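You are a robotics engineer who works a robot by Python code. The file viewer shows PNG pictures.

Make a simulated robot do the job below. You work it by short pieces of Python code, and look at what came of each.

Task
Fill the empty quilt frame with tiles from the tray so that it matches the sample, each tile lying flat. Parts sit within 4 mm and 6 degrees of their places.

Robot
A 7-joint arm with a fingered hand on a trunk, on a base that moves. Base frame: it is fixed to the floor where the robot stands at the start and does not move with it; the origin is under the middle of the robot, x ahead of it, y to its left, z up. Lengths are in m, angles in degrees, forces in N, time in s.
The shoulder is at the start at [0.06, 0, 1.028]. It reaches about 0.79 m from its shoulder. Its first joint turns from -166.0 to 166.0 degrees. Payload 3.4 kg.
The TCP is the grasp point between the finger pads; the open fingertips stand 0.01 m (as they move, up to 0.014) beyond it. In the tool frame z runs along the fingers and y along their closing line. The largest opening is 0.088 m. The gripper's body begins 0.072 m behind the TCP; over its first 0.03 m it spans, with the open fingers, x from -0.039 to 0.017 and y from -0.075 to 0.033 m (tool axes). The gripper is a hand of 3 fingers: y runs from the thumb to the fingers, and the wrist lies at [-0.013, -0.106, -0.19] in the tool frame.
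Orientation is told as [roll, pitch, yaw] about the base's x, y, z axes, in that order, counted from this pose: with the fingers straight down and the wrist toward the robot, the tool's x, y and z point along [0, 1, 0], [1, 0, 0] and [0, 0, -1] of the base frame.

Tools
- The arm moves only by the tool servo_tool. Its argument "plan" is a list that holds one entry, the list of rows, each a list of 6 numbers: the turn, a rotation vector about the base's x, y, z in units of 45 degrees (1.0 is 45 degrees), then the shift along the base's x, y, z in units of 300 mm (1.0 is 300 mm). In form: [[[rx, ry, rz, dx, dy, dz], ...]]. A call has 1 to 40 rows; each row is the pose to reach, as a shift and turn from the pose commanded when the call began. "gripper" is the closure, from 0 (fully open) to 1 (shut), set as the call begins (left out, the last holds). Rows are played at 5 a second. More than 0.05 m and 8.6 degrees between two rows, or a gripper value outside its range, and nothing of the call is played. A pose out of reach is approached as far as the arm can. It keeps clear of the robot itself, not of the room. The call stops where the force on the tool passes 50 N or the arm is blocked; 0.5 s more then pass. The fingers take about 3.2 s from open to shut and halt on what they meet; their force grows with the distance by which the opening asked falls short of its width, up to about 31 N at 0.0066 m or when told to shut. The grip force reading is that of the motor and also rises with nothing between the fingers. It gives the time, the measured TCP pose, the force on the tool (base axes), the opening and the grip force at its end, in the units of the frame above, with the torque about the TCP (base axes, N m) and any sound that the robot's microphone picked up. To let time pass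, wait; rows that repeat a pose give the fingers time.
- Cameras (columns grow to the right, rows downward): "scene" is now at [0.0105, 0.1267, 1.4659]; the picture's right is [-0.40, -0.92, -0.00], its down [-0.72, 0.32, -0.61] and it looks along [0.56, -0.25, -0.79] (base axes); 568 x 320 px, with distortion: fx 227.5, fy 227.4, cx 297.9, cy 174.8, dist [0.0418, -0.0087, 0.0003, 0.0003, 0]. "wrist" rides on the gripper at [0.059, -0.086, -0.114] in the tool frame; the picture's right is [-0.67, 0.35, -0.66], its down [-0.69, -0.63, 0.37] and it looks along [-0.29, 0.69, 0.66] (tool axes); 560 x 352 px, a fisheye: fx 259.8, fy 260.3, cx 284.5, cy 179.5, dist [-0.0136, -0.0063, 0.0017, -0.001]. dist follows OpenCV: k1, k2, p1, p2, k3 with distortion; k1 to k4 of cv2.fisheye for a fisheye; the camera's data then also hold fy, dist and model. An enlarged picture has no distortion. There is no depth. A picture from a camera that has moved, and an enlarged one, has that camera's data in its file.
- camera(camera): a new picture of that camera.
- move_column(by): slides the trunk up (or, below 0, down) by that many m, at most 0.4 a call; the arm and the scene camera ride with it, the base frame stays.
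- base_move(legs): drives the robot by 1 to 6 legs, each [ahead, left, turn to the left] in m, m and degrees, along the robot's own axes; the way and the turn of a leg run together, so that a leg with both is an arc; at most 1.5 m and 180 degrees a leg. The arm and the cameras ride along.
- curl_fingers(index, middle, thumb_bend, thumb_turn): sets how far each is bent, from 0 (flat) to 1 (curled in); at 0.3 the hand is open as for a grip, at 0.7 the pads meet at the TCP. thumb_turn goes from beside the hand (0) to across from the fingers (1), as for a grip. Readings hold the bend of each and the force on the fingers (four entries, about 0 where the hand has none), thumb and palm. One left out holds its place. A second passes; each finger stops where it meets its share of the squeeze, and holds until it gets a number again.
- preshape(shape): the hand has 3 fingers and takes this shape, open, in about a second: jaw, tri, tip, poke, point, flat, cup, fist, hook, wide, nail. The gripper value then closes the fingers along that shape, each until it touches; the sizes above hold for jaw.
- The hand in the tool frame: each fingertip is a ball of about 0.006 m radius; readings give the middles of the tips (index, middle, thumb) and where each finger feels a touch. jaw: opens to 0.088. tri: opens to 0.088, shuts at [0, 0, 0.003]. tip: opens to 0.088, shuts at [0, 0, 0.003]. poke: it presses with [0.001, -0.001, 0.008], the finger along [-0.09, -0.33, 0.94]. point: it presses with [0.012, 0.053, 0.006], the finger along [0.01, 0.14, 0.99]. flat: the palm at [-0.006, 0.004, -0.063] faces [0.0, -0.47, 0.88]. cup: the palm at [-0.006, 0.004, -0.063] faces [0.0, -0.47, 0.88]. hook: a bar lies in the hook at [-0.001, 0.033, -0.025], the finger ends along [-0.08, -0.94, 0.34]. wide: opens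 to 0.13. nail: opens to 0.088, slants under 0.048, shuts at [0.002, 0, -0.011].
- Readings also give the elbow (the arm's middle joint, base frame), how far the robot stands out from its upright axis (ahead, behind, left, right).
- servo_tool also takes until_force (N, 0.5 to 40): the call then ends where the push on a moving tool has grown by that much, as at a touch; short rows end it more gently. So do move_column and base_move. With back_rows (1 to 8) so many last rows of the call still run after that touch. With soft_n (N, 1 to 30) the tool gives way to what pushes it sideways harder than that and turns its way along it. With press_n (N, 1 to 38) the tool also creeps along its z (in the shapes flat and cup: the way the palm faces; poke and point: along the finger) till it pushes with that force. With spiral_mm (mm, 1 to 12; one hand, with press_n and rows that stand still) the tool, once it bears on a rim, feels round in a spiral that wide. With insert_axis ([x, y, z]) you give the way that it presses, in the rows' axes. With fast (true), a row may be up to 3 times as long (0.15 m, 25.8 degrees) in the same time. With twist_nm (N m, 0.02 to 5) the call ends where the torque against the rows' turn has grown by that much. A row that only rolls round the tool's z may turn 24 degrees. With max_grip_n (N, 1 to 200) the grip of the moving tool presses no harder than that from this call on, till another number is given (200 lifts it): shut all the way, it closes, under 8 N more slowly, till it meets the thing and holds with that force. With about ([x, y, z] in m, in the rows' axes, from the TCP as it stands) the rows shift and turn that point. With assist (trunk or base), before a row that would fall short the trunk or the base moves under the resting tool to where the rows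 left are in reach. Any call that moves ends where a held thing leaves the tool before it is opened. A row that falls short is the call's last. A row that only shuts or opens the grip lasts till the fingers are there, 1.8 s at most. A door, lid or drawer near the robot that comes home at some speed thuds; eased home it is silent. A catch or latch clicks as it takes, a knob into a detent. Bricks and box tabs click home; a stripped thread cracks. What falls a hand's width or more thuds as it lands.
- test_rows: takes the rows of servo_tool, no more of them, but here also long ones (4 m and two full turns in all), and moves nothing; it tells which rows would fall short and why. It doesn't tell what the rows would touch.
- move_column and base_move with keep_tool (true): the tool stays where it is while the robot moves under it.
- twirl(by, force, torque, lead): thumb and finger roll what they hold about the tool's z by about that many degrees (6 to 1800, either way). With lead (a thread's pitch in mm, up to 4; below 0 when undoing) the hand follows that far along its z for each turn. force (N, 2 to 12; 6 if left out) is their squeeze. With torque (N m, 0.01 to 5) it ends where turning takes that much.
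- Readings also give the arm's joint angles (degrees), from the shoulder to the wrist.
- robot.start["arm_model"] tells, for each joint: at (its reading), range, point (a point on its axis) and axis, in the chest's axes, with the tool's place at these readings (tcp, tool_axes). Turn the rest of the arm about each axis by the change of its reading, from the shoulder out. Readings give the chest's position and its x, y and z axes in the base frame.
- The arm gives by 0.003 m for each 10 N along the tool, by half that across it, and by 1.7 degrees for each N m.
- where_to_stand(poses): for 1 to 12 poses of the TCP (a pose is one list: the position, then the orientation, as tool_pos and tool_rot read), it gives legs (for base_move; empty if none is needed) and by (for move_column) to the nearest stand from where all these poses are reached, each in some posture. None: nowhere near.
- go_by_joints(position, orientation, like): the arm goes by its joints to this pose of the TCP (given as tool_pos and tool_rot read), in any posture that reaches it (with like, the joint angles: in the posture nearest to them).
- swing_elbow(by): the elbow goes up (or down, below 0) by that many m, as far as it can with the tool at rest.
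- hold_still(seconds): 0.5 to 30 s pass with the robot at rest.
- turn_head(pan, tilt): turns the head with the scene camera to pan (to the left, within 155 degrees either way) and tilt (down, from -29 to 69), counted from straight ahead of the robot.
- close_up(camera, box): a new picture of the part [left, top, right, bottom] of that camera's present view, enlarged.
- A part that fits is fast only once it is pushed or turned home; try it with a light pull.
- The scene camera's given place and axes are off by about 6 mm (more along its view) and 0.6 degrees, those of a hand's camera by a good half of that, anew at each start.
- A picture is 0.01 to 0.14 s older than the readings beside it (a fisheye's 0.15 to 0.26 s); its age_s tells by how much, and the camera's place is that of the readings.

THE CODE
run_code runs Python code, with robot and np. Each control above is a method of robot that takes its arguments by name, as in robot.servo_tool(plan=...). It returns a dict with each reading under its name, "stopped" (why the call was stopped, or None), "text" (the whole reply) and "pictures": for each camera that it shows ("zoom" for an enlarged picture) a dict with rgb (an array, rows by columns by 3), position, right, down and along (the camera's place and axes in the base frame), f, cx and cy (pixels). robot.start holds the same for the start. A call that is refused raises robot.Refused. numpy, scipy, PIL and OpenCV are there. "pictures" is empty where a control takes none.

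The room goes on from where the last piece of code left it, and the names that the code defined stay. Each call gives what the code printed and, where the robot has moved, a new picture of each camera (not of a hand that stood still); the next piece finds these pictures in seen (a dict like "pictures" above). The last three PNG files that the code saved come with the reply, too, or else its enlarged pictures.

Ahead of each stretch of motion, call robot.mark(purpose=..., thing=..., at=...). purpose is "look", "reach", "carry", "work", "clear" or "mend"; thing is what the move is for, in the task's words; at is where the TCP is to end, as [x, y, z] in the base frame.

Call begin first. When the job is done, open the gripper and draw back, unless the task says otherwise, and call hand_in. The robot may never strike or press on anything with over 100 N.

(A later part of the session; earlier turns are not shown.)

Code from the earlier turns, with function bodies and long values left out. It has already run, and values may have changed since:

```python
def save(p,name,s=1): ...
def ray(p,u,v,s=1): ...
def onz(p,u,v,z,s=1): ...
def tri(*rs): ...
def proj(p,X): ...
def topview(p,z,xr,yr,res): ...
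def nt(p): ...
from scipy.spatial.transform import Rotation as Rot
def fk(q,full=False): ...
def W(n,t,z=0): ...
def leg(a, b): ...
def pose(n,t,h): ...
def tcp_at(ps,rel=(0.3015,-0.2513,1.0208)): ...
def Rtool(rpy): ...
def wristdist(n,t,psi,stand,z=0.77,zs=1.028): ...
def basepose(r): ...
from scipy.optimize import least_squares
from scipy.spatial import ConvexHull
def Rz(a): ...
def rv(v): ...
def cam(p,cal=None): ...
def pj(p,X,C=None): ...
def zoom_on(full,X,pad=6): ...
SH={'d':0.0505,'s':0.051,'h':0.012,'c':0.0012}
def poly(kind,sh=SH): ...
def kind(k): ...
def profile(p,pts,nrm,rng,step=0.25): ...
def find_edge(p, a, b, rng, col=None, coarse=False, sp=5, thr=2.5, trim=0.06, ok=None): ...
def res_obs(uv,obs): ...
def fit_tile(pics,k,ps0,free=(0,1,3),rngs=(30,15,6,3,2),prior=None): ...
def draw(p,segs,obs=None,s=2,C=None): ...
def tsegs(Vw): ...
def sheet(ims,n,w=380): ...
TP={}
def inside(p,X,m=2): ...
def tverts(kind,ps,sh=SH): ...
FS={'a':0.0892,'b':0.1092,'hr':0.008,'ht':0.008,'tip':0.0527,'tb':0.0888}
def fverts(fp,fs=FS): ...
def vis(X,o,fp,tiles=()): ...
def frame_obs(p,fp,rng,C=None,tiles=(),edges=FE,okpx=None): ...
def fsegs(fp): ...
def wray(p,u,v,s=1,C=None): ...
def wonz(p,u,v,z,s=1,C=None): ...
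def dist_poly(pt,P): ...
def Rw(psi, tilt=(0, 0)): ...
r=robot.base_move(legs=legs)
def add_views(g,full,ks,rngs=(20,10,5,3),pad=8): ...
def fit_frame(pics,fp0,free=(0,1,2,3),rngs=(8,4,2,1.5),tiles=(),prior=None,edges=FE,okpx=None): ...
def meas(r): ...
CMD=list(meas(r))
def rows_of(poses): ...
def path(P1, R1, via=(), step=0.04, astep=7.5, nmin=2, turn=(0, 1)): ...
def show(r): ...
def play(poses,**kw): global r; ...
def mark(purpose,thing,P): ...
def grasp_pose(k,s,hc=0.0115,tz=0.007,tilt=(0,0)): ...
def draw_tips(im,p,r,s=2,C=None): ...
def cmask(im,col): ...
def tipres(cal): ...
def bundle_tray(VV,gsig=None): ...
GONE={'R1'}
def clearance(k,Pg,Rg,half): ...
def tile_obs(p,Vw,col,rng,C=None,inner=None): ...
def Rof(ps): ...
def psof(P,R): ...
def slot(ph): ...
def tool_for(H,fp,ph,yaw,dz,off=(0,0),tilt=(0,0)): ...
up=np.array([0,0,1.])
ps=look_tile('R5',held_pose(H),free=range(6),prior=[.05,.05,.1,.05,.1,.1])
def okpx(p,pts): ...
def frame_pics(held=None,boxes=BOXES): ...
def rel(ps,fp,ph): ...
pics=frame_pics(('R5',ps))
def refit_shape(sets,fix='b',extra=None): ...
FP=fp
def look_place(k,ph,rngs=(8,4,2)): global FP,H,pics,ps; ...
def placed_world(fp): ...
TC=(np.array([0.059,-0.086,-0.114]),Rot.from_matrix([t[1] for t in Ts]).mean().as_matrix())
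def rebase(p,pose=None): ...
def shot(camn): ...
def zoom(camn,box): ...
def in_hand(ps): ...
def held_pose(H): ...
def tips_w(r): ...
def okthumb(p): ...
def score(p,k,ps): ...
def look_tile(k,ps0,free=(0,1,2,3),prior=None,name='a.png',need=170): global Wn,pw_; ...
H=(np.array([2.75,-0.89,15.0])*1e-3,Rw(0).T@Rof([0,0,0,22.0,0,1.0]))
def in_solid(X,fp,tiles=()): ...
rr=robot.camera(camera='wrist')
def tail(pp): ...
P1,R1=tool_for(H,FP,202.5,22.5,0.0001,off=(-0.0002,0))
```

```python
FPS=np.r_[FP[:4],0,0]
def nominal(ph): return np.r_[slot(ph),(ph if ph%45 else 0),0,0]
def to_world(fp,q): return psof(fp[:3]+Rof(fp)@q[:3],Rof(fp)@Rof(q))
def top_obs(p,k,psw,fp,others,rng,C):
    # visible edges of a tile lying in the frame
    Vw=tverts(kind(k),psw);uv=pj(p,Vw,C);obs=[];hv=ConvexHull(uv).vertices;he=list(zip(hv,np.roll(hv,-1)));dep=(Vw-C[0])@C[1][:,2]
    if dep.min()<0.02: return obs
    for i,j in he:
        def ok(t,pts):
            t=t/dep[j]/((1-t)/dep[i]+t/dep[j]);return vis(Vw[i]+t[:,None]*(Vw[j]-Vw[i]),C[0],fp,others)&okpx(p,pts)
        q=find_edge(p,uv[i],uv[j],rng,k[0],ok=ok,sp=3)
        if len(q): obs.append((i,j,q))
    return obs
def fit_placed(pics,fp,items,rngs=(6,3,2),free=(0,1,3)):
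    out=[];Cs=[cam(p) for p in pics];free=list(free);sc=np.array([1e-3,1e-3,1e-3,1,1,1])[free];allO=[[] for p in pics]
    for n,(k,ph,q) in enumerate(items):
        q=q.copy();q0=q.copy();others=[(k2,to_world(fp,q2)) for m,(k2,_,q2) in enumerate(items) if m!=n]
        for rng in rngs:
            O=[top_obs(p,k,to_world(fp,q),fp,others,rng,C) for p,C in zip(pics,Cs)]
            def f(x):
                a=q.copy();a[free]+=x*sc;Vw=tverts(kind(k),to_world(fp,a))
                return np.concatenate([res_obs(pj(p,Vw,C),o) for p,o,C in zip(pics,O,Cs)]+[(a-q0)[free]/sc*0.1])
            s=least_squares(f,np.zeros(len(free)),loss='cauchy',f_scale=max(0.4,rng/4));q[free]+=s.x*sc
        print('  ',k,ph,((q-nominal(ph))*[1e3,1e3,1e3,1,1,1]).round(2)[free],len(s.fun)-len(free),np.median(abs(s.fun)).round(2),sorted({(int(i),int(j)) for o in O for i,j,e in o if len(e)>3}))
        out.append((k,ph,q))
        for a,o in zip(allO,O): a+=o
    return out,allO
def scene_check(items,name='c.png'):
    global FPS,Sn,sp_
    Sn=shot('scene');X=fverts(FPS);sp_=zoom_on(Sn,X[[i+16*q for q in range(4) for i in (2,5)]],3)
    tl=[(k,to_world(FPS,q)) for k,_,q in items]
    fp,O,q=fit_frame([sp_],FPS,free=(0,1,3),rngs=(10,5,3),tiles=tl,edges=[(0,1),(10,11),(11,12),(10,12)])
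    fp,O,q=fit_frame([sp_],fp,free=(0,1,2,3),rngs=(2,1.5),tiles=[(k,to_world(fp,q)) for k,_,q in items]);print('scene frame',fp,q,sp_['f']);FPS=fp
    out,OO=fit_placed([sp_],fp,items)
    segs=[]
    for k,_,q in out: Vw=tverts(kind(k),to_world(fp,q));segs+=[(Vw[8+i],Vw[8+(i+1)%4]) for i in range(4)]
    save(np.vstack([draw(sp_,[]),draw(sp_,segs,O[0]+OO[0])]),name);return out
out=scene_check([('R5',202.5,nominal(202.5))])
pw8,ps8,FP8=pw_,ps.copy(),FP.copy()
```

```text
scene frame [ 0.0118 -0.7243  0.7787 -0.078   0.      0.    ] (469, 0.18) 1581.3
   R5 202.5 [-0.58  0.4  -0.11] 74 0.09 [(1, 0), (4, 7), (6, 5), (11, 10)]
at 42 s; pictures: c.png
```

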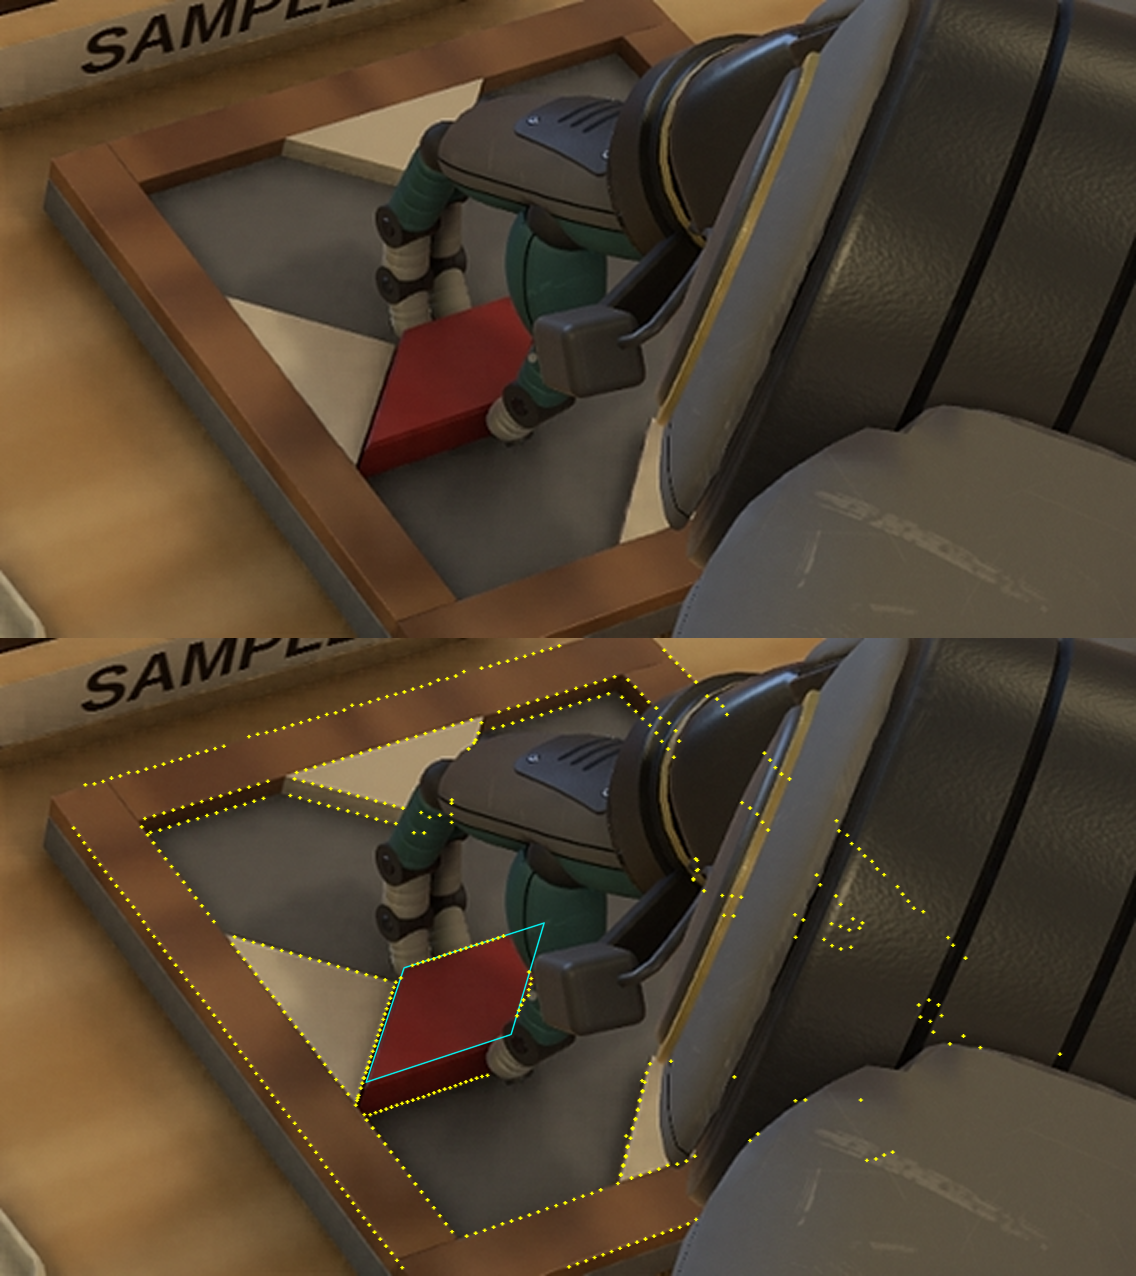

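```python
mark('clear','red diamond tile',CMD[0]+0.04*up)
play([tuple(CMD)],gripper=0.42)
look_place('R5',202.5)
pw9,ps9,FP9,pics9=pw_,ps.copy(),FP.copy(),pics
out=scene_check([('R5',202.5,nominal(202.5))])
```

```text
t 43.3 stop None P [-0.0289 -0.7432  0.7906] err mm [-2.1 -2.4 -0.3] deg [-0.51 -0.18  0.03] F [ 0.   0.1 -0.4] w 0.0505 gf 0.0
  tips [[0.0042, 0.0308, 0.0035], [-0.01, 0.032, 0.0043], [-0.0013, -0.032, 0.0019]] ff [0.1, 0.0, 0.0, 0.1, 0.0, 0.0] q [50.2, 54.6, 1.2, 74.7, 50.4, 35.5, -88.0] chest z 1.0265
   {'mean force': [-0.12, 0.04, 0.96], "joints allow a turn about the tool's z of": [130.0, -40.0]}
R5 pose [-0.029  -0.7417  0.7776 22.4338  0.7206  0.2434] (226, 0.08) [200, 224, 224, 224] moved [ 0.2 -0.2  1.6] | in tool mm [ 2.28 -1.1  13.25] ball h [10.3  9.5 10.9]
 slip [-0.16 -0.13 -1.57] [ 0.02  0.12 -0.07]
 frame [ 0.0156 -0.7231  0.7769 -0.0303  0.6685  0.1685] (1613, 0.2) change [-0.01  0.34  1.43  0.32 -0.02 -0.  ] 
 REL [-0.29 -0.21  0.81 -0.04  0.05  0.07]
scene frame [ 0.0112 -0.7248  0.7794 -0.0738  0.      0.    ] (472, 0.18) 1549.5
   R5 202.5 [-0.64  0.34 -0.08] 82 0.12 [(1, 0), (4, 7), (5, 1), (6, 5), (11, 10)]
at 43 s; pictures: scene, wrist, a.png, b.png, c.png
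```

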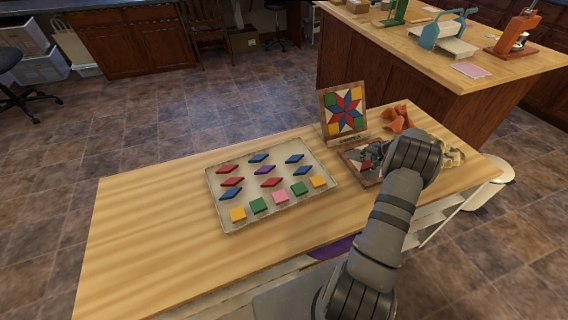

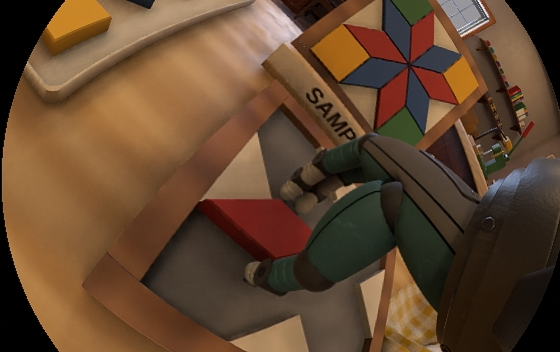

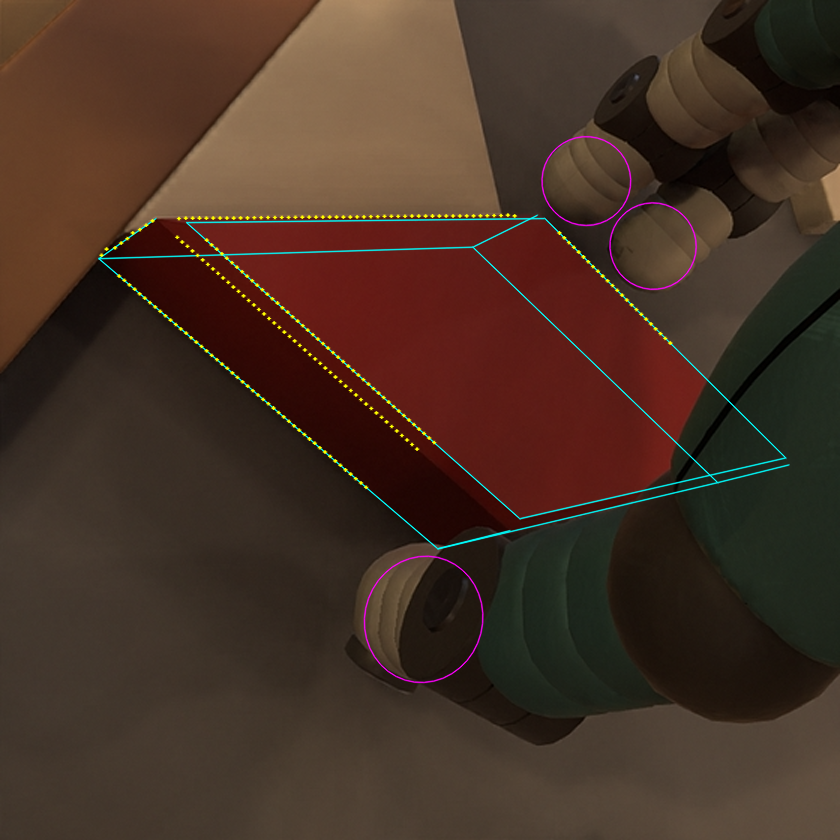

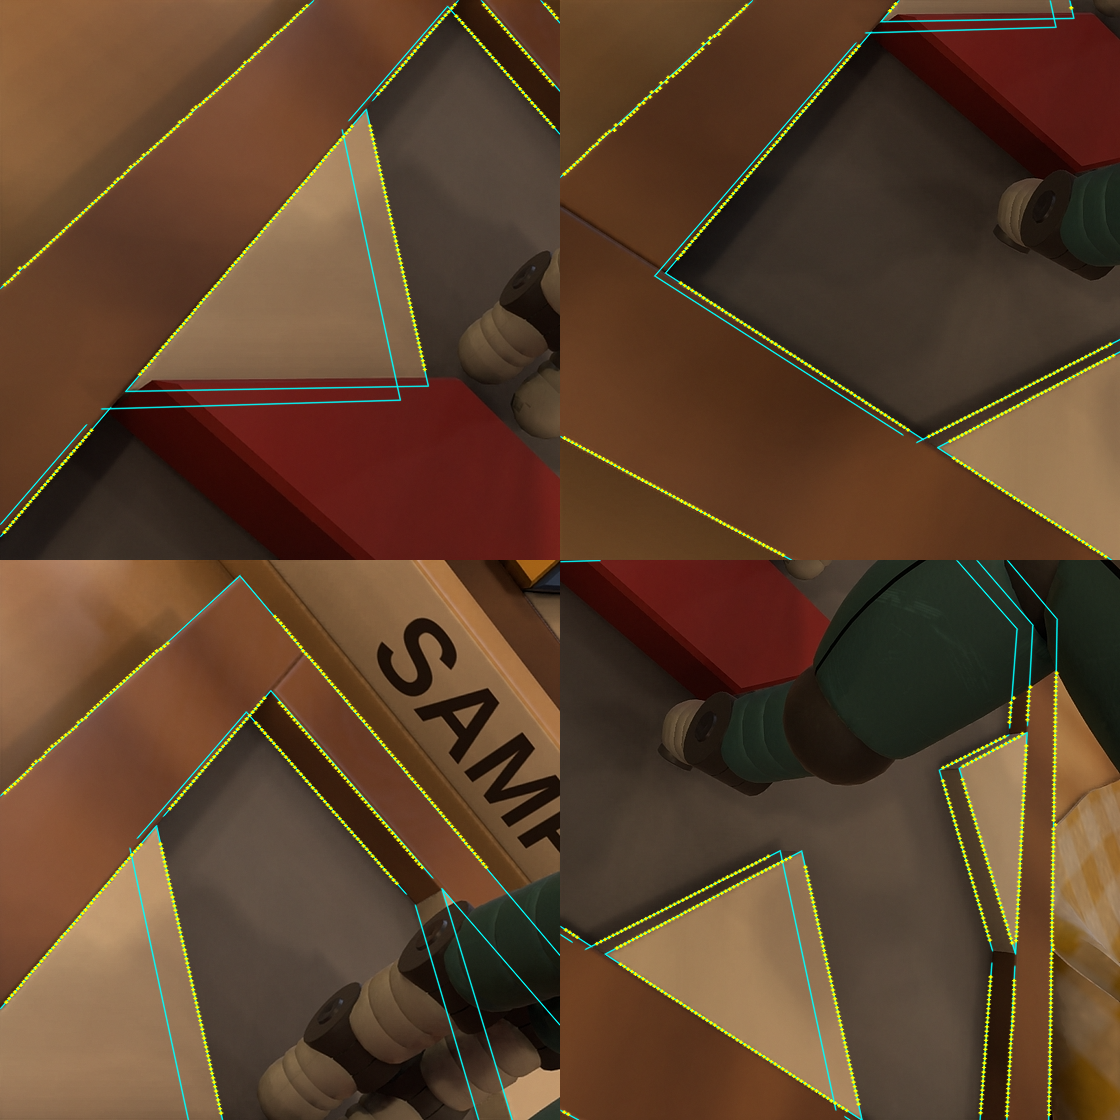

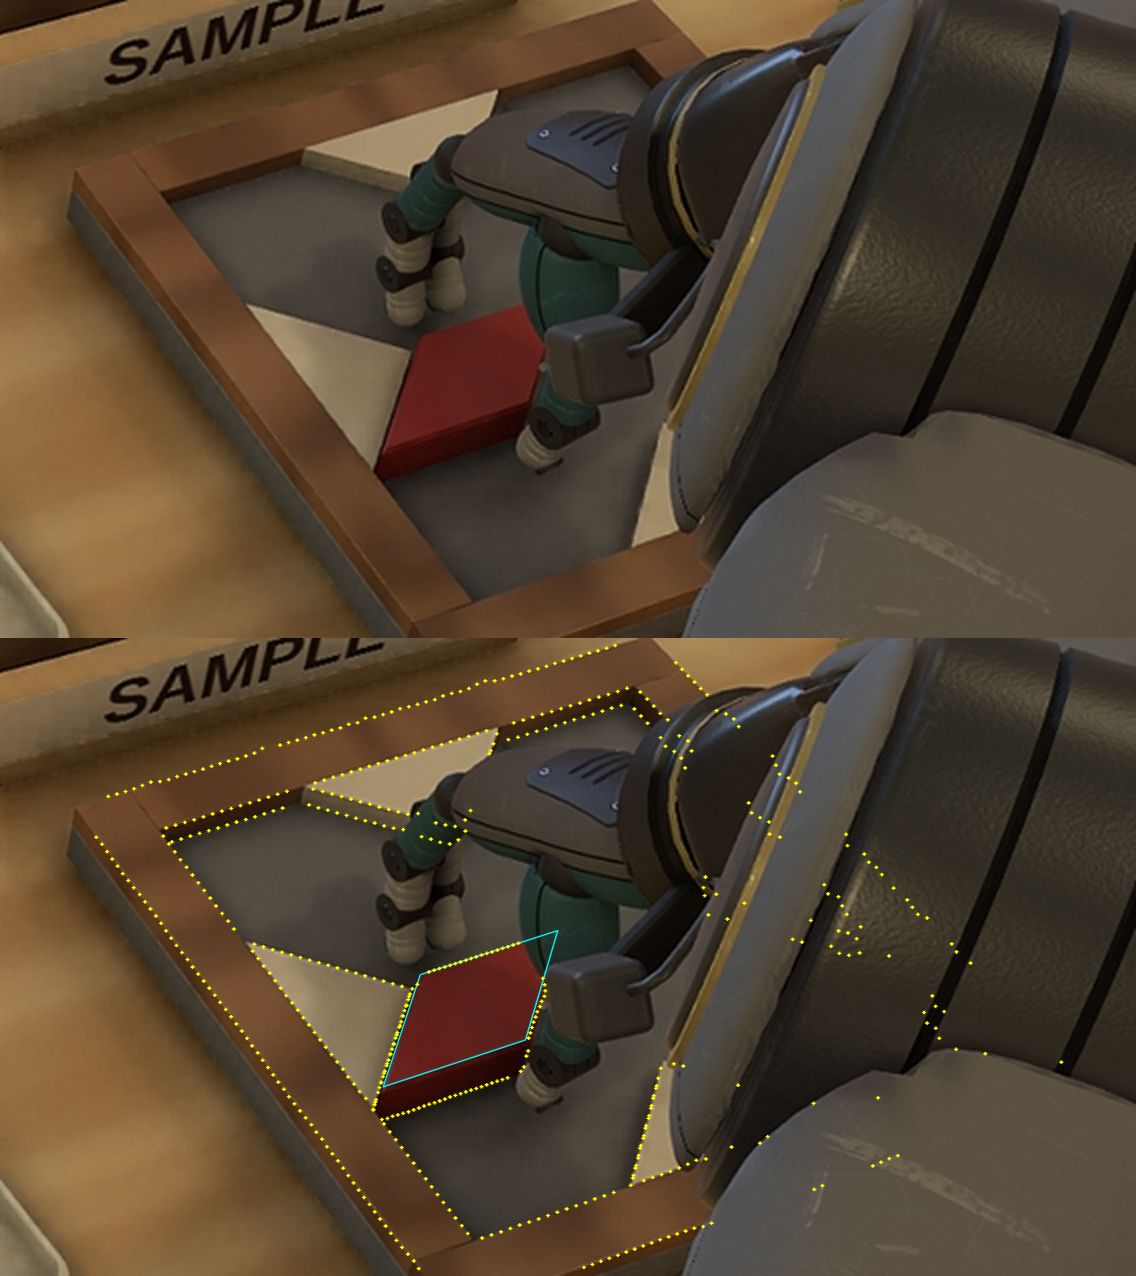

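```python
PLACED=out
NAME={'R':'red diamond tile','B':'blue diamond tile','Y':'yellow square tile','G':'green square tile'}
def go_hover(k,s,hov=0.022,**kw):
    Pg,Rg=grasp_pose(k,s,hc=0.0105,tz=0.003);Ph=Pg+hov*up
    pp=tail(path(Ph,Rg,via=[CMD[0]+0.05*up,CMD[0]+0.09*up,Ph+0.09*up,Ph+0.05*up],turn=(0.1,0.9)))
    tx=robot.test_rows(plan=[rows_of(pp+[(Pg,Rg)])])['text'];assert tx.startswith('every row is in reach'),tx
    print('first rows',[((p[0]-CMD[0])*1e3).round(1) for p in pp[:2]])
    mark('reach',NAME[k[0]],Pg);play(pp,**kw)
go_hover('B3',-22.5)
ps=look_tile('B3',TP['B3'],free=range(6),prior=[.05,.05,.05,.05,1,1])
PLACED=scene_check(PLACED)
```

```text
first rows [array([-0.2,  0.1,  9.7]), array([-7.6,  4.1, 31.1])]
t 47.8 stop None P [-0.4222 -0.5297  0.8025] err mm [-2.4 -3.6  0.9] deg [-0.32 -0.01 -0.19] F [-0.8  0.4 -0.8] w 0.0507 gf 0.0
  tips [[0.0051, 0.0323, 0.0038], [-0.01, 0.032, 0.0043], [-0.0013, -0.032, 0.0019]] ff [0.0, 0.0, 0.0, 0.0, 0.1, 0.0] q [-22.4, 69.4, -37.0, 54.0, 29.3, 30.3, 13.0] chest z 1.0267
   {"joints allow a turn about the tool's z of": [30.0, -50.0]}
B3 pose [-0.4182 -0.523   0.7637  6.0281  0.5027  0.0654] (238, 0.07) [98, 238, 238, 238] moved [ 4.   2.5 -2.4] | in tool mm [-0.61  3.5  37.86] ball h [34.1 33.6 36. ]
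scene frame [ 0.0117 -0.7243  0.7787 -0.0749  0.      0.    ] (646, 0.14) 1549.5
   R5 202.5 [-0.39  0.33 -0.3 ] 97 0.13 [(1, 0), (4, 7), (5, 1), (6, 5), (11, 10)]
at 48 s; pictures: scene, wrist, a.png, c.png
```

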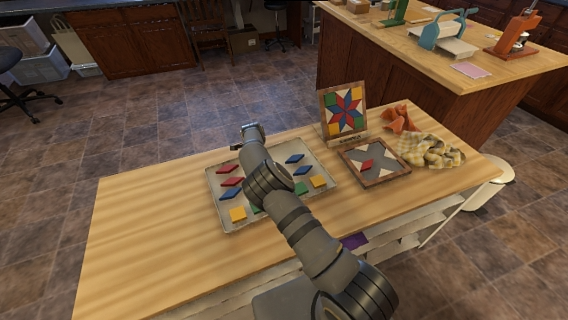

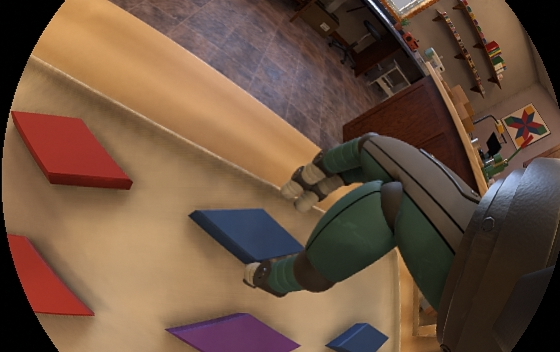

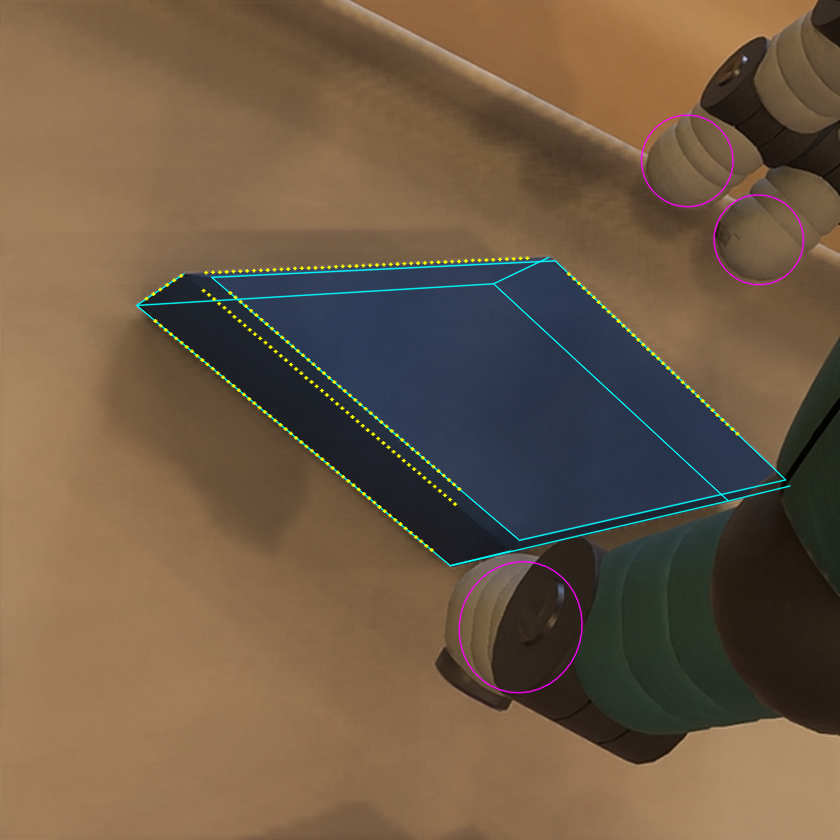

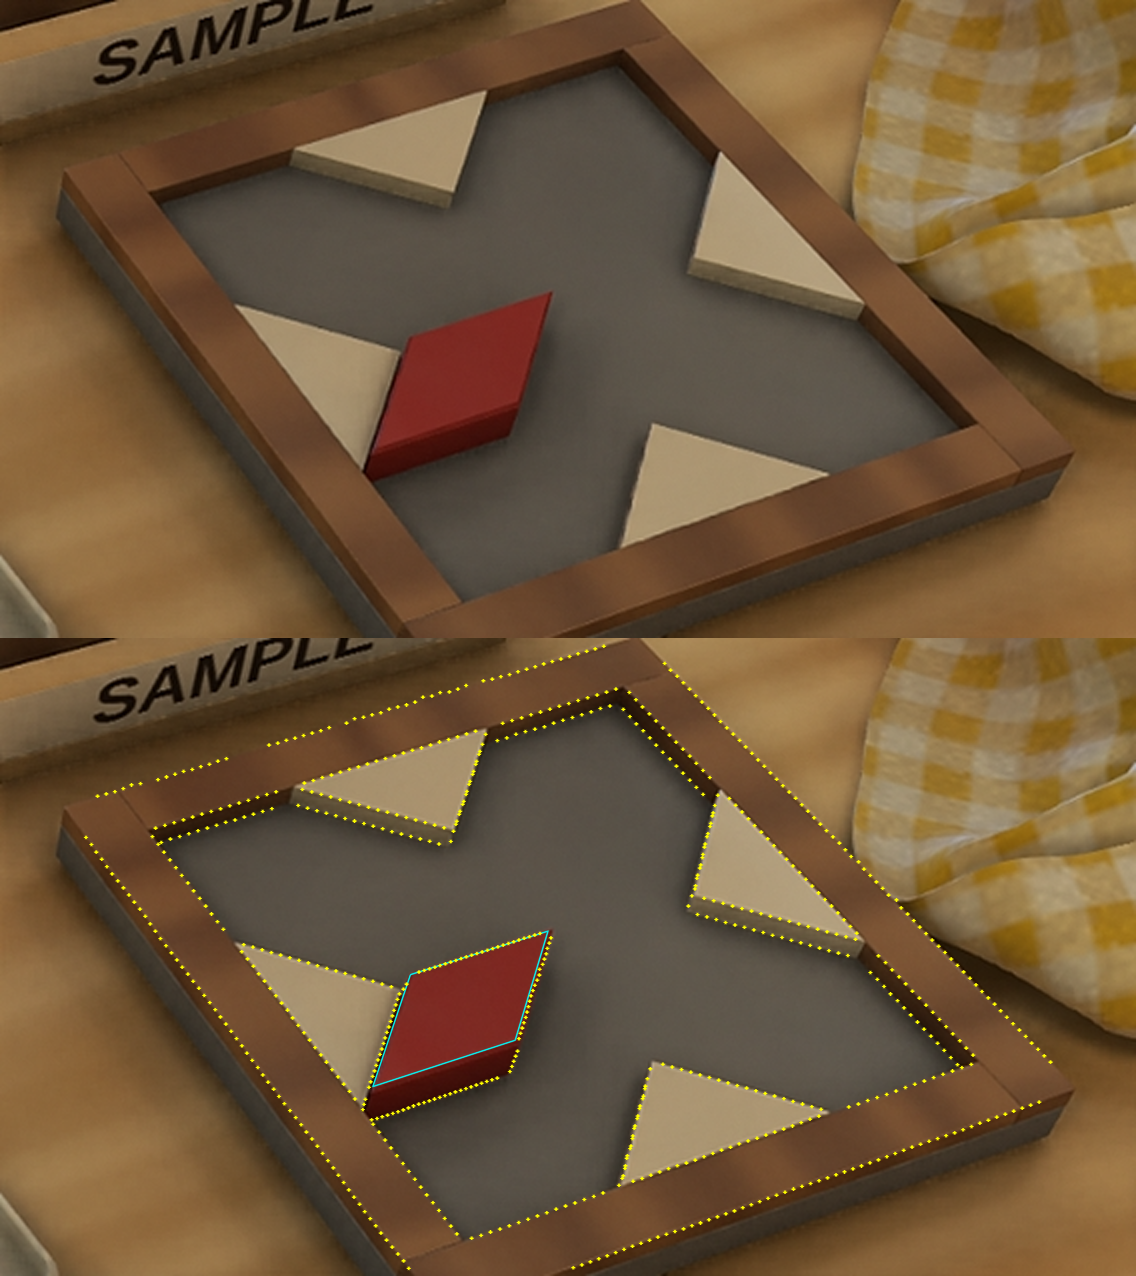

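```python
for c in SH: SH[c]*=1.006
SP=0.05203;TC=(TC[0]+[0.00034,-0.00051,-0.00077],TC[1])
a=fit_tile([pw9],'R5',ps9,free=range(6),rngs=(3,2))[0];print('R5 rel',rel(a,FP9,202.5))
PLACED=[('R5',202.5,nominal(202.5)+[0,0.00033,0,-0.05,0,0])]
def down_and_grip(k,s,ps,hc=0.0108):
    global H
    t={22.5:0.0045,-22.5:-0.0025}.get(s,0.001)
    R=Rof(ps)@Rw(s);P=ps[:3]+R@[t,0.001,-0.0035-hc]
    play(tail(path(P,R,via=[P+0.018*up,P+0.012*up],step=0.012)))
    a=look_tile(k,ps,free=range(6),prior=[.05,.05,.05,.05,1,1])
    H=in_hand(a);e=H[0]-[-t,-0.001,0.0035+hc];print('grasp error mm',(e*1e3).round(1))
    assert abs(e[0])<0.002 and abs(e[1])<0.003 and -0.0015<e[2]<0.0012
    play([tuple(CMD)],gripper=1.0,max_grip_n=6)
    assert r['finger forces'][4]>3
    H=(np.array([H[0][0],-0.001,H[0][2]+0.0005]),H[1])
def flat(fp): return np.r_[fp[:4],0.4,0.1]
def carry(k,ph,yaw,dz,off=(0,0)):
    global FP
    GONE.add(k);FP=flat(FP);Ph,Rh=tool_for(H,FP,ph,yaw,dz,off)
    pp=tail(path(Ph,Rh,via=[CMD[0]+0.07*up,CMD[0]+0.11*up,Ph+0.07*up,Ph+0.04*up],turn=(0.1,0.9)))
    tx=robot.test_rows(plan=[rows_of(pp+[(Ph-dz*up,Rh)])])['text'];assert tx.startswith('every row is in reach'),tx
    mark('carry',NAME[k[0]],tool_for(H,FP,ph,yaw,0.002)[0]);play(pp)
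    look_place(k,ph,rngs=(24,12,6,2))
ps=look_tile('B3',ps,free=range(6),prior=[.05,.05,.05,.05,1,1])
down_and_grip('B3',-22.5,ps)
carry('B3',157.5,-22.5,0.020,off=(0.001,0.002))
```

```text
R5 rel [ 0.12  0.33  0.06 -0.04  0.05  0.07]
B3 pose [-0.4182 -0.523   0.7637  6.0254  0.5104  0.0741] (245, 0.07) [245, 245, 245, 245] moved [ 0.  -0.  -0.1] | in tool mm [-0.64  3.49 37.94] ball h [34.1 33.6 36. ]
t 48.9 stop None P [-0.4167 -0.5259  0.7804] err mm [-1.3 -3.   2.4] deg [-0.26  0.06 -0.32] F [-0.3 -0.6 -0.8] w 0.0507 gf 0.1
  tips [[0.0051, 0.0323, 0.0038], [-0.01, 0.032, 0.0043], [-0.0013, -0.032, 0.0019]] ff [0.0, 0.1, 0.0, 0.0, 0.1, 0.0] q [-20.6, 73.0, -35.9, 51.6, 29.8, 28.0, 13.1] chest z 1.0267
   {"joints allow a turn about the tool's z of": [30.0, -50.0]}
B3 pose [-0.4205 -0.5246  0.7614  6.1926  0.5248 -0.0476] (233, 0.08) [17, 233, 232, 233] moved [-2.3 -1.6 -2.2] | in tool mm [ 4.27 -3.22 16.53] ball h [13.  12.5 14.4]
grasp error mm [ 1.8 -2.2  2.2]
Traceback (most recent call last):
  File "code43", line 26, in <module>
    down_and_grip('B3',-22.5,ps)
    ~~~~~~~~~~~~~^^^^^^^^^^^^^^^
  File "code43", line 13, in down_and_grip
    assert abs(e[0])<0.002 and abs(e[1])<0.003 and -0.0015<e[2]<0.0012
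           ^^^^^^^^^^^^^^^^^^^^^^^^^^^^^^^^^^^^^^^^^^^^^^^^^^^^^^^^^^^
AssertionError
at 49 s; pictures: scene, wrist, a.png
```

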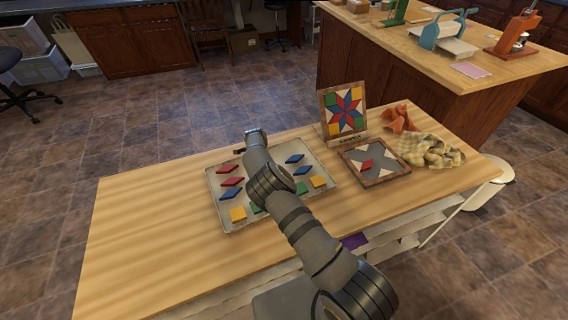

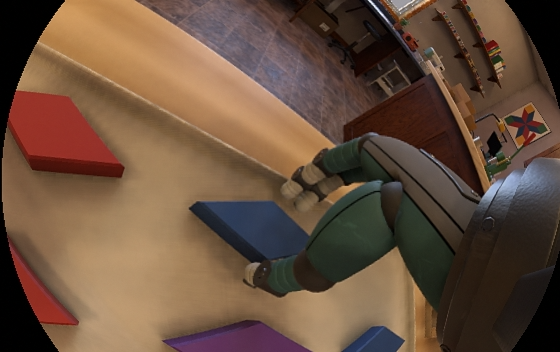

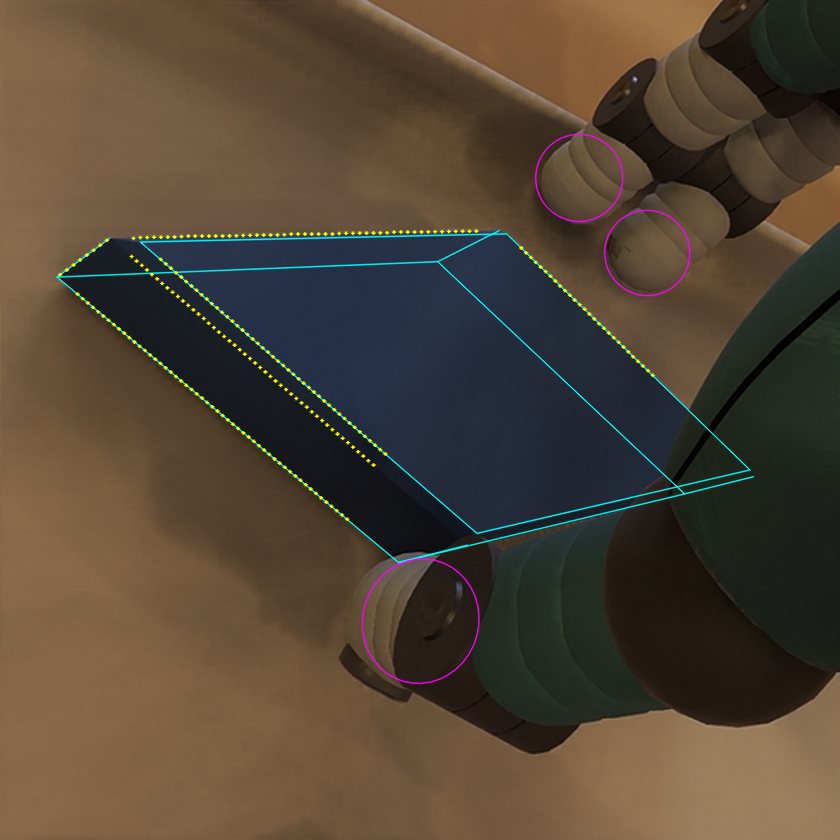

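```python
def tail(pp):
    (Pa,Ra),(Pb,Rb)=(pp[-2] if len(pp)>1 else tuple(CMD)),pp[-1];w=Rot.from_matrix(Rb@Ra.T).as_rotvec(degrees=True)
    e=min(0.2,0.0005/max(np.linalg.norm(Pb-Pa),1e-9),0.15/max(np.linalg.norm(w),1e-9))
    return pp[:-1]+[(Pa+f*(Pb-Pa),rv(w*f)@Ra) for f in (1-e,1-e/4)]+[(Pb,Rb)]
a=held_pose(H)
play(tail([(CMD[0]-0.0015*up,CMD[1])]))
a=look_tile('B3',a,free=range(6),prior=[.05,.05,.05,.05,1,1])
```

```text
t 49.5 stop None P [-0.4173 -0.525   0.7778] err mm [-1.9 -2.1  1.3] deg [-0.26  0.06 -0.32] F [ 1.1  0.4 -0.4] w 0.0507 gf 0.0
  tips [[0.0051, 0.0323, 0.0038], [-0.01, 0.032, 0.0043], [-0.0013, -0.032, 0.0019]] ff [0.0, 0.1, 0.0, 0.0, 0.0, 0.1] q [-20.6, 73.3, -35.9, 51.4, 29.8, 27.9, 13.3] chest z 1.0267
   {"joints allow a turn about the tool's z of": [30.0, -50.0]}
B3 pose [-0.4199 -0.5245  0.7641  6.1587  0.4378 -0.1262] (226, 0.07) [227, 227, 227, 227] moved [0.5 0.1 2.6] | in tool mm [ 3.78 -2.98 12.39] ball h [ 8.9  8.3 10.2]
at 50 s; pictures: scene, wrist, a.png
```

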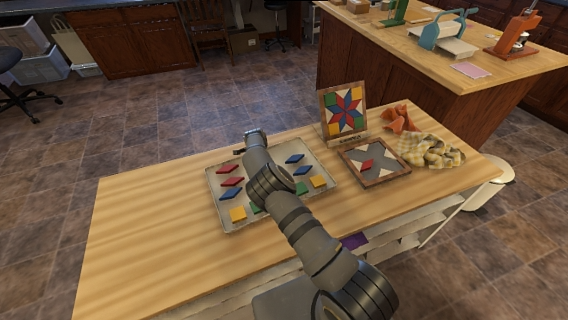

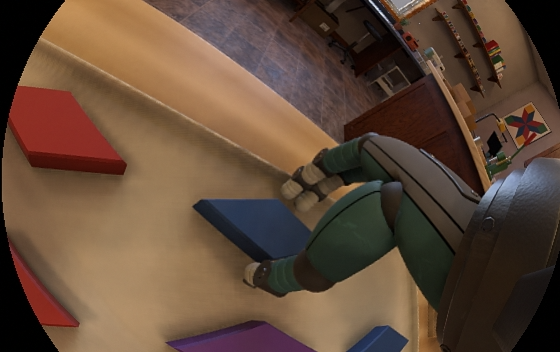

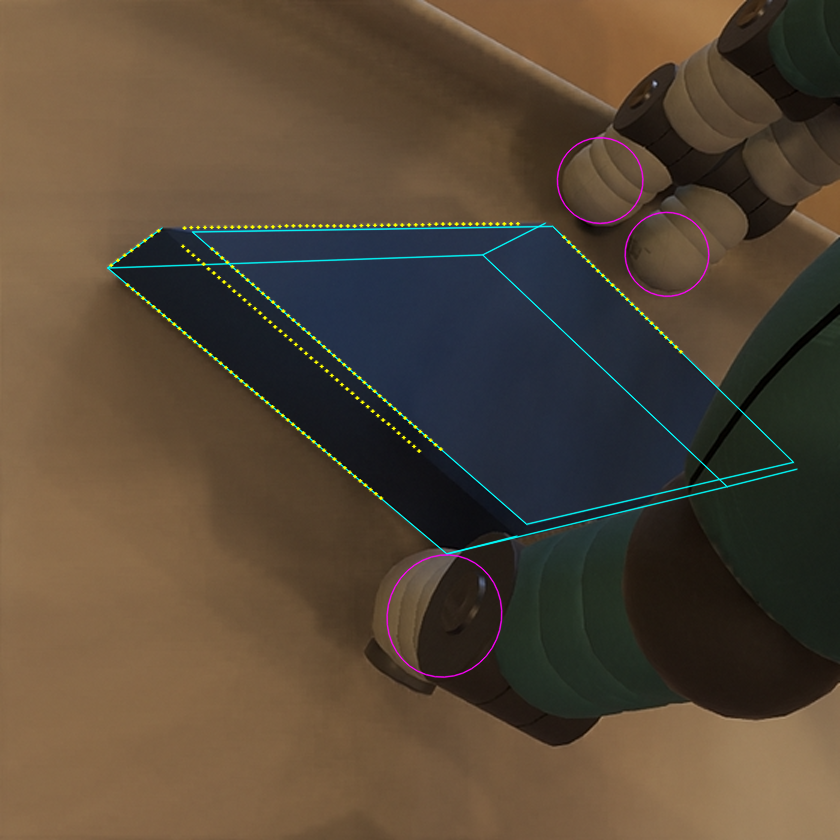

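```python
P=a[:3]+CMD[1]@[-0.0025,0.001,-0.0143]
play([(P,CMD[1])]*5,gripper=1.0,max_grip_n=6)
if r['finger forces'][4]<4: play([tuple(CMD)]*2)
assert r['finger forces'][4]>3
H=in_hand(a)
carry('B3',157.5,-22.5,0.020,off=(0.001,0.002))
```

```text
t 51.1 stop None P [-0.4171 -0.5259  0.7785] err mm [ 0.2 -1.5  0.1] deg [-0.26  0.06 -0.32] F [0.  0.1 0. ] w 0.0316 gf 5.6
  tips [[0.0049, 0.0212, 0.0039], [-0.0096, 0.0214, 0.0031], [0.0013, -0.0243, 0.0025]] ff [3.5, 2.6, 0.0, 0.1, 6.1, 0.0] q [-20.9, 72.9, -35.9, 52.0, 29.7, 27.8, 13.3] chest z 1.0267
   {'mean force': [0.13, 0.39, 0.06], 'touch': [[0.0058, 0.0177, 0.0031], [-0.01, 0.0171, 0.0041], [0.0003, -0.0184, 0.0021]], "joints allow a turn about the tool's z of": [30.0, -50.0]}
t 55.3 stop None P [-0.0262 -0.7053  0.8105] err mm [-1.  -1.2 -0.9] deg [-0.35  0.11 -0.03] F [ 0.6  0.5 -0.6] w 0.031 gf 6.0
  tips [[0.0041, 0.0201, 0.0036], [-0.0086, 0.0212, 0.0034], [0.0002, -0.0234, 0.0032]] ff [3.8, 2.2, 0.0, 0.0, 5.9, 0.0] q [20.7, 53.2, -26.2, 78.5, 42.0, 18.2, -21.4] chest z 1.0271
   {'touch': [[0.0054, 0.0173, 0.0029], [-0.01, 0.0166, 0.0026], [-0.0001, -0.02, 0.0031]], "joints allow a turn about the tool's z of": [70.0, -70.0]}
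B3 pose [ -0.028   -0.7028   0.798  -22.639    0.1864   0.2   ] (223, 0.08) [220, 220, 220, 220] moved [-0.2 -0.   0.9] | in tool mm [ 2.65 -1.15 13.4 ] ball h [ 9.9 10.  10.1]
 slip [ 0.15 -0.15 -0.9 ] [ 0.22 -0.08  0.11]
 frame [ 0.0135 -0.7239  0.7773  0.0452  0.3909 -0.1299] (1516, 0.16) change [-2.12 -0.83  0.45  0.08 -0.01 -0.23] 
 REL [ 3.02  2.88 20.61 -0.19 -0.2   0.33]
at 55 s; pictures: scene, wrist, a.png, b.png
```

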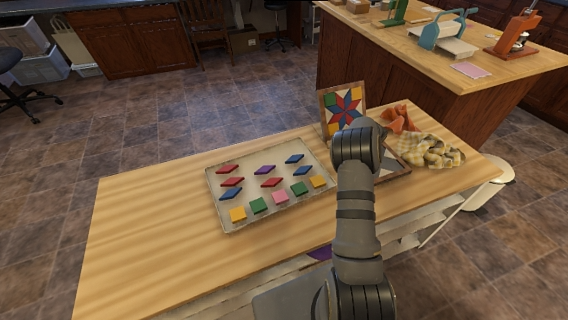

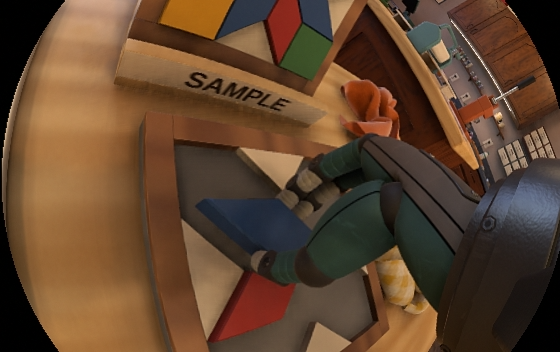

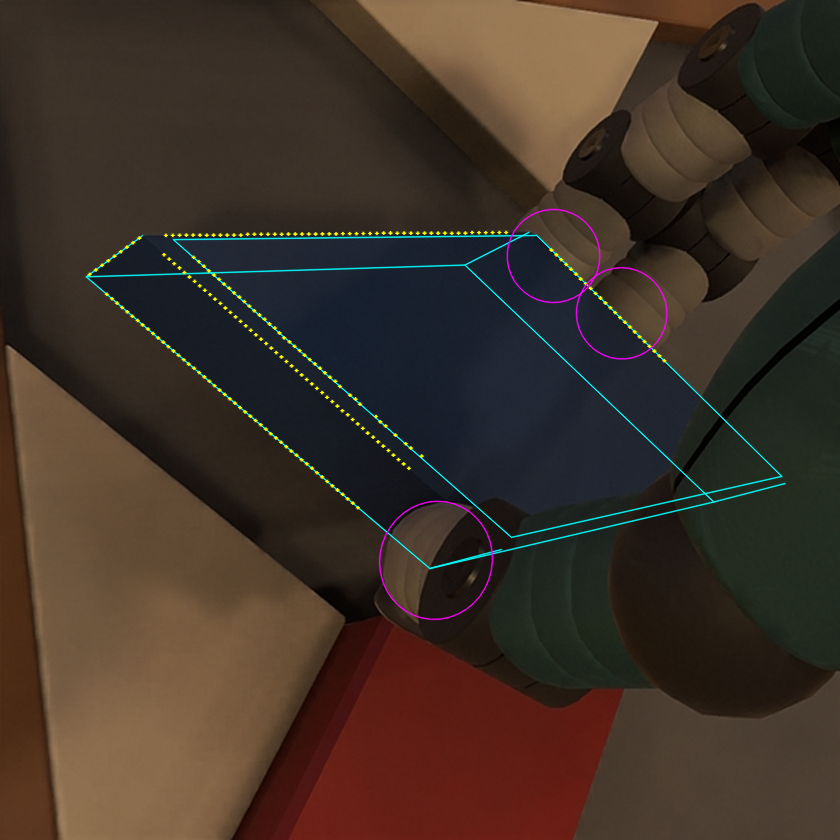

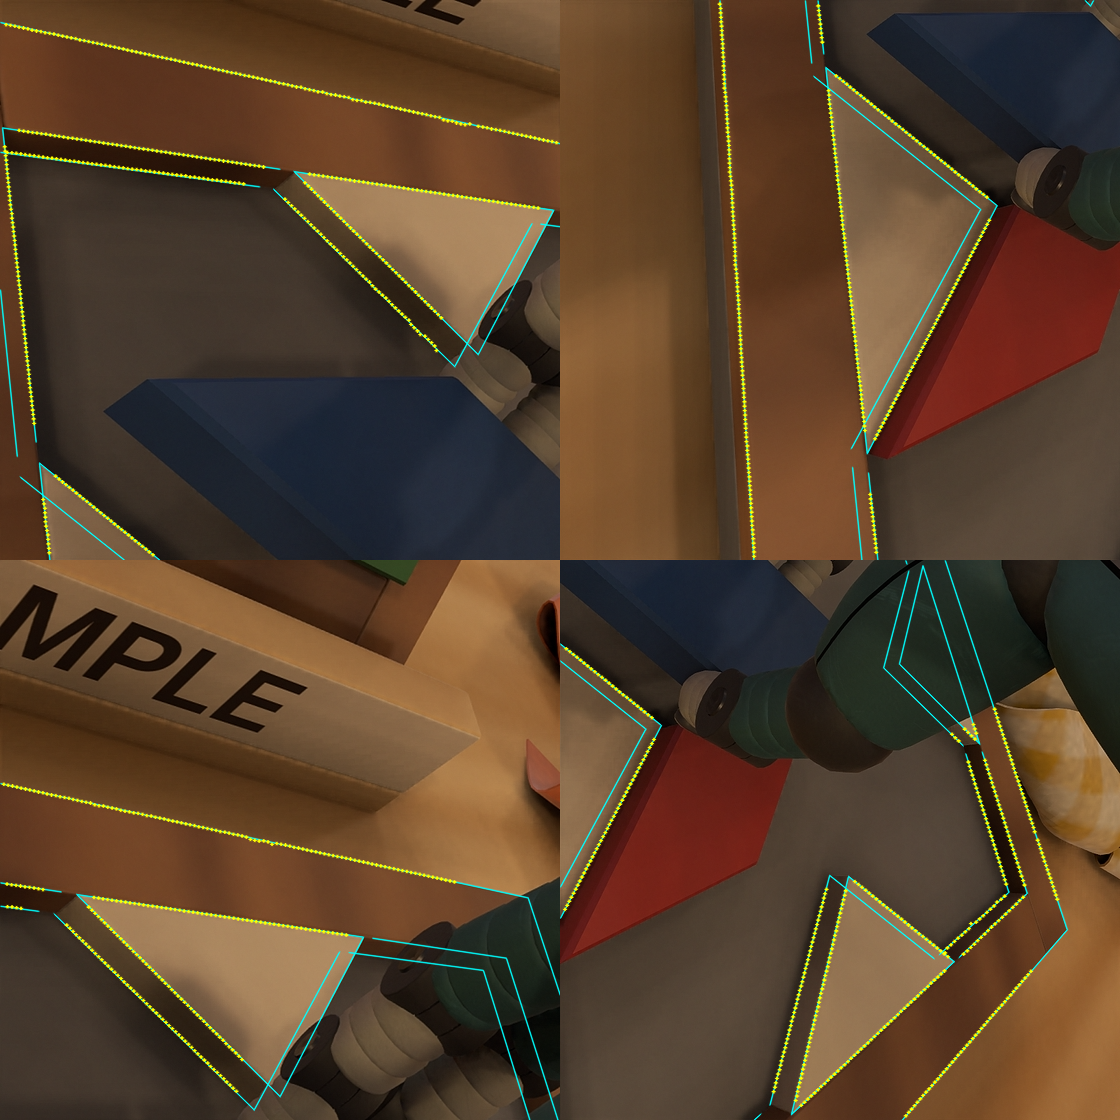

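```python
def step_to(k,ph,yaw,dz,off=(0,0),tilt=(0,0),**kw):
    P1,R1=tool_for(H,FP,ph,yaw,dz,off,tilt);d=P1-CMD[0];w=Rot.from_matrix(R1@CMD[1].T).as_rotvec(degrees=True)
    print('step mm',(d*1e3).round(2),'deg',w.round(2));assert np.linalg.norm(d[:2])<0.008 and np.linalg.norm(w)<3+np.linalg.norm(tilt)
    pp=path(P1,R1,via=[P1-0.7*d[2]*up],step=0.008) if abs(d[2])>0.005 else [(P1,R1)]
    play(tail(pp),**kw);look_place(k,ph,rngs=(12,6,3,2))
step_to('B3',157.5,-22.5,0.0055,off=(0.0012,0.0018))
```

```text
step mm [ -1.86  -1.02 -15.11] deg [ 0.2  -0.33  0.18]
t 56.7 stop None P [-0.0276 -0.7066  0.7963] err mm [-0.6 -1.5  0. ] deg [-0.13  0.16 -0.32] F [ 0.   0.5 -0.8] w 0.0305 gf 5.7
  tips [[0.0055, 0.021, 0.0031], [-0.0086, 0.0212, 0.0034], [0.0002, -0.0234, 0.0032]] ff [3.7, 2.3, 0.0, 0.0, 5.9, 0.0] q [22.3, 54.1, -23.4, 79.5, 42.9, 15.1, -23.4] chest z 1.0271
   {'touch': [[0.0049, 0.0165, 0.0026], [-0.0094, 0.0162, 0.0033], [0.0009, -0.0202, 0.003]], "joints allow a turn about the tool's z of": [70.0, -70.0]}
B3 pose [ -0.0302  -0.7034   0.7829 -24.2258   0.6412  -0.3298] (235, 0.1) [234, 233, 235, 233] moved [-0.4  0.5 -0. ] | in tool mm [ 3.26 -1.11 13.43] ball h [10.6 10.2 10. ]
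 slip [0.61 0.04 0.03] [-0.33  0.03  1.77]
 frame [ 0.0146 -0.7236  0.7762  0.1655  0.1429 -0.253 ] (1550, 0.19) change [ 1.1   0.38 -1.11  0.12 -0.25 -0.12] 
 REL [-0.25  1.96  6.78 -1.89  0.5  -0.08]
at 57 s; pictures: scene, wrist, a.png, b.png
```

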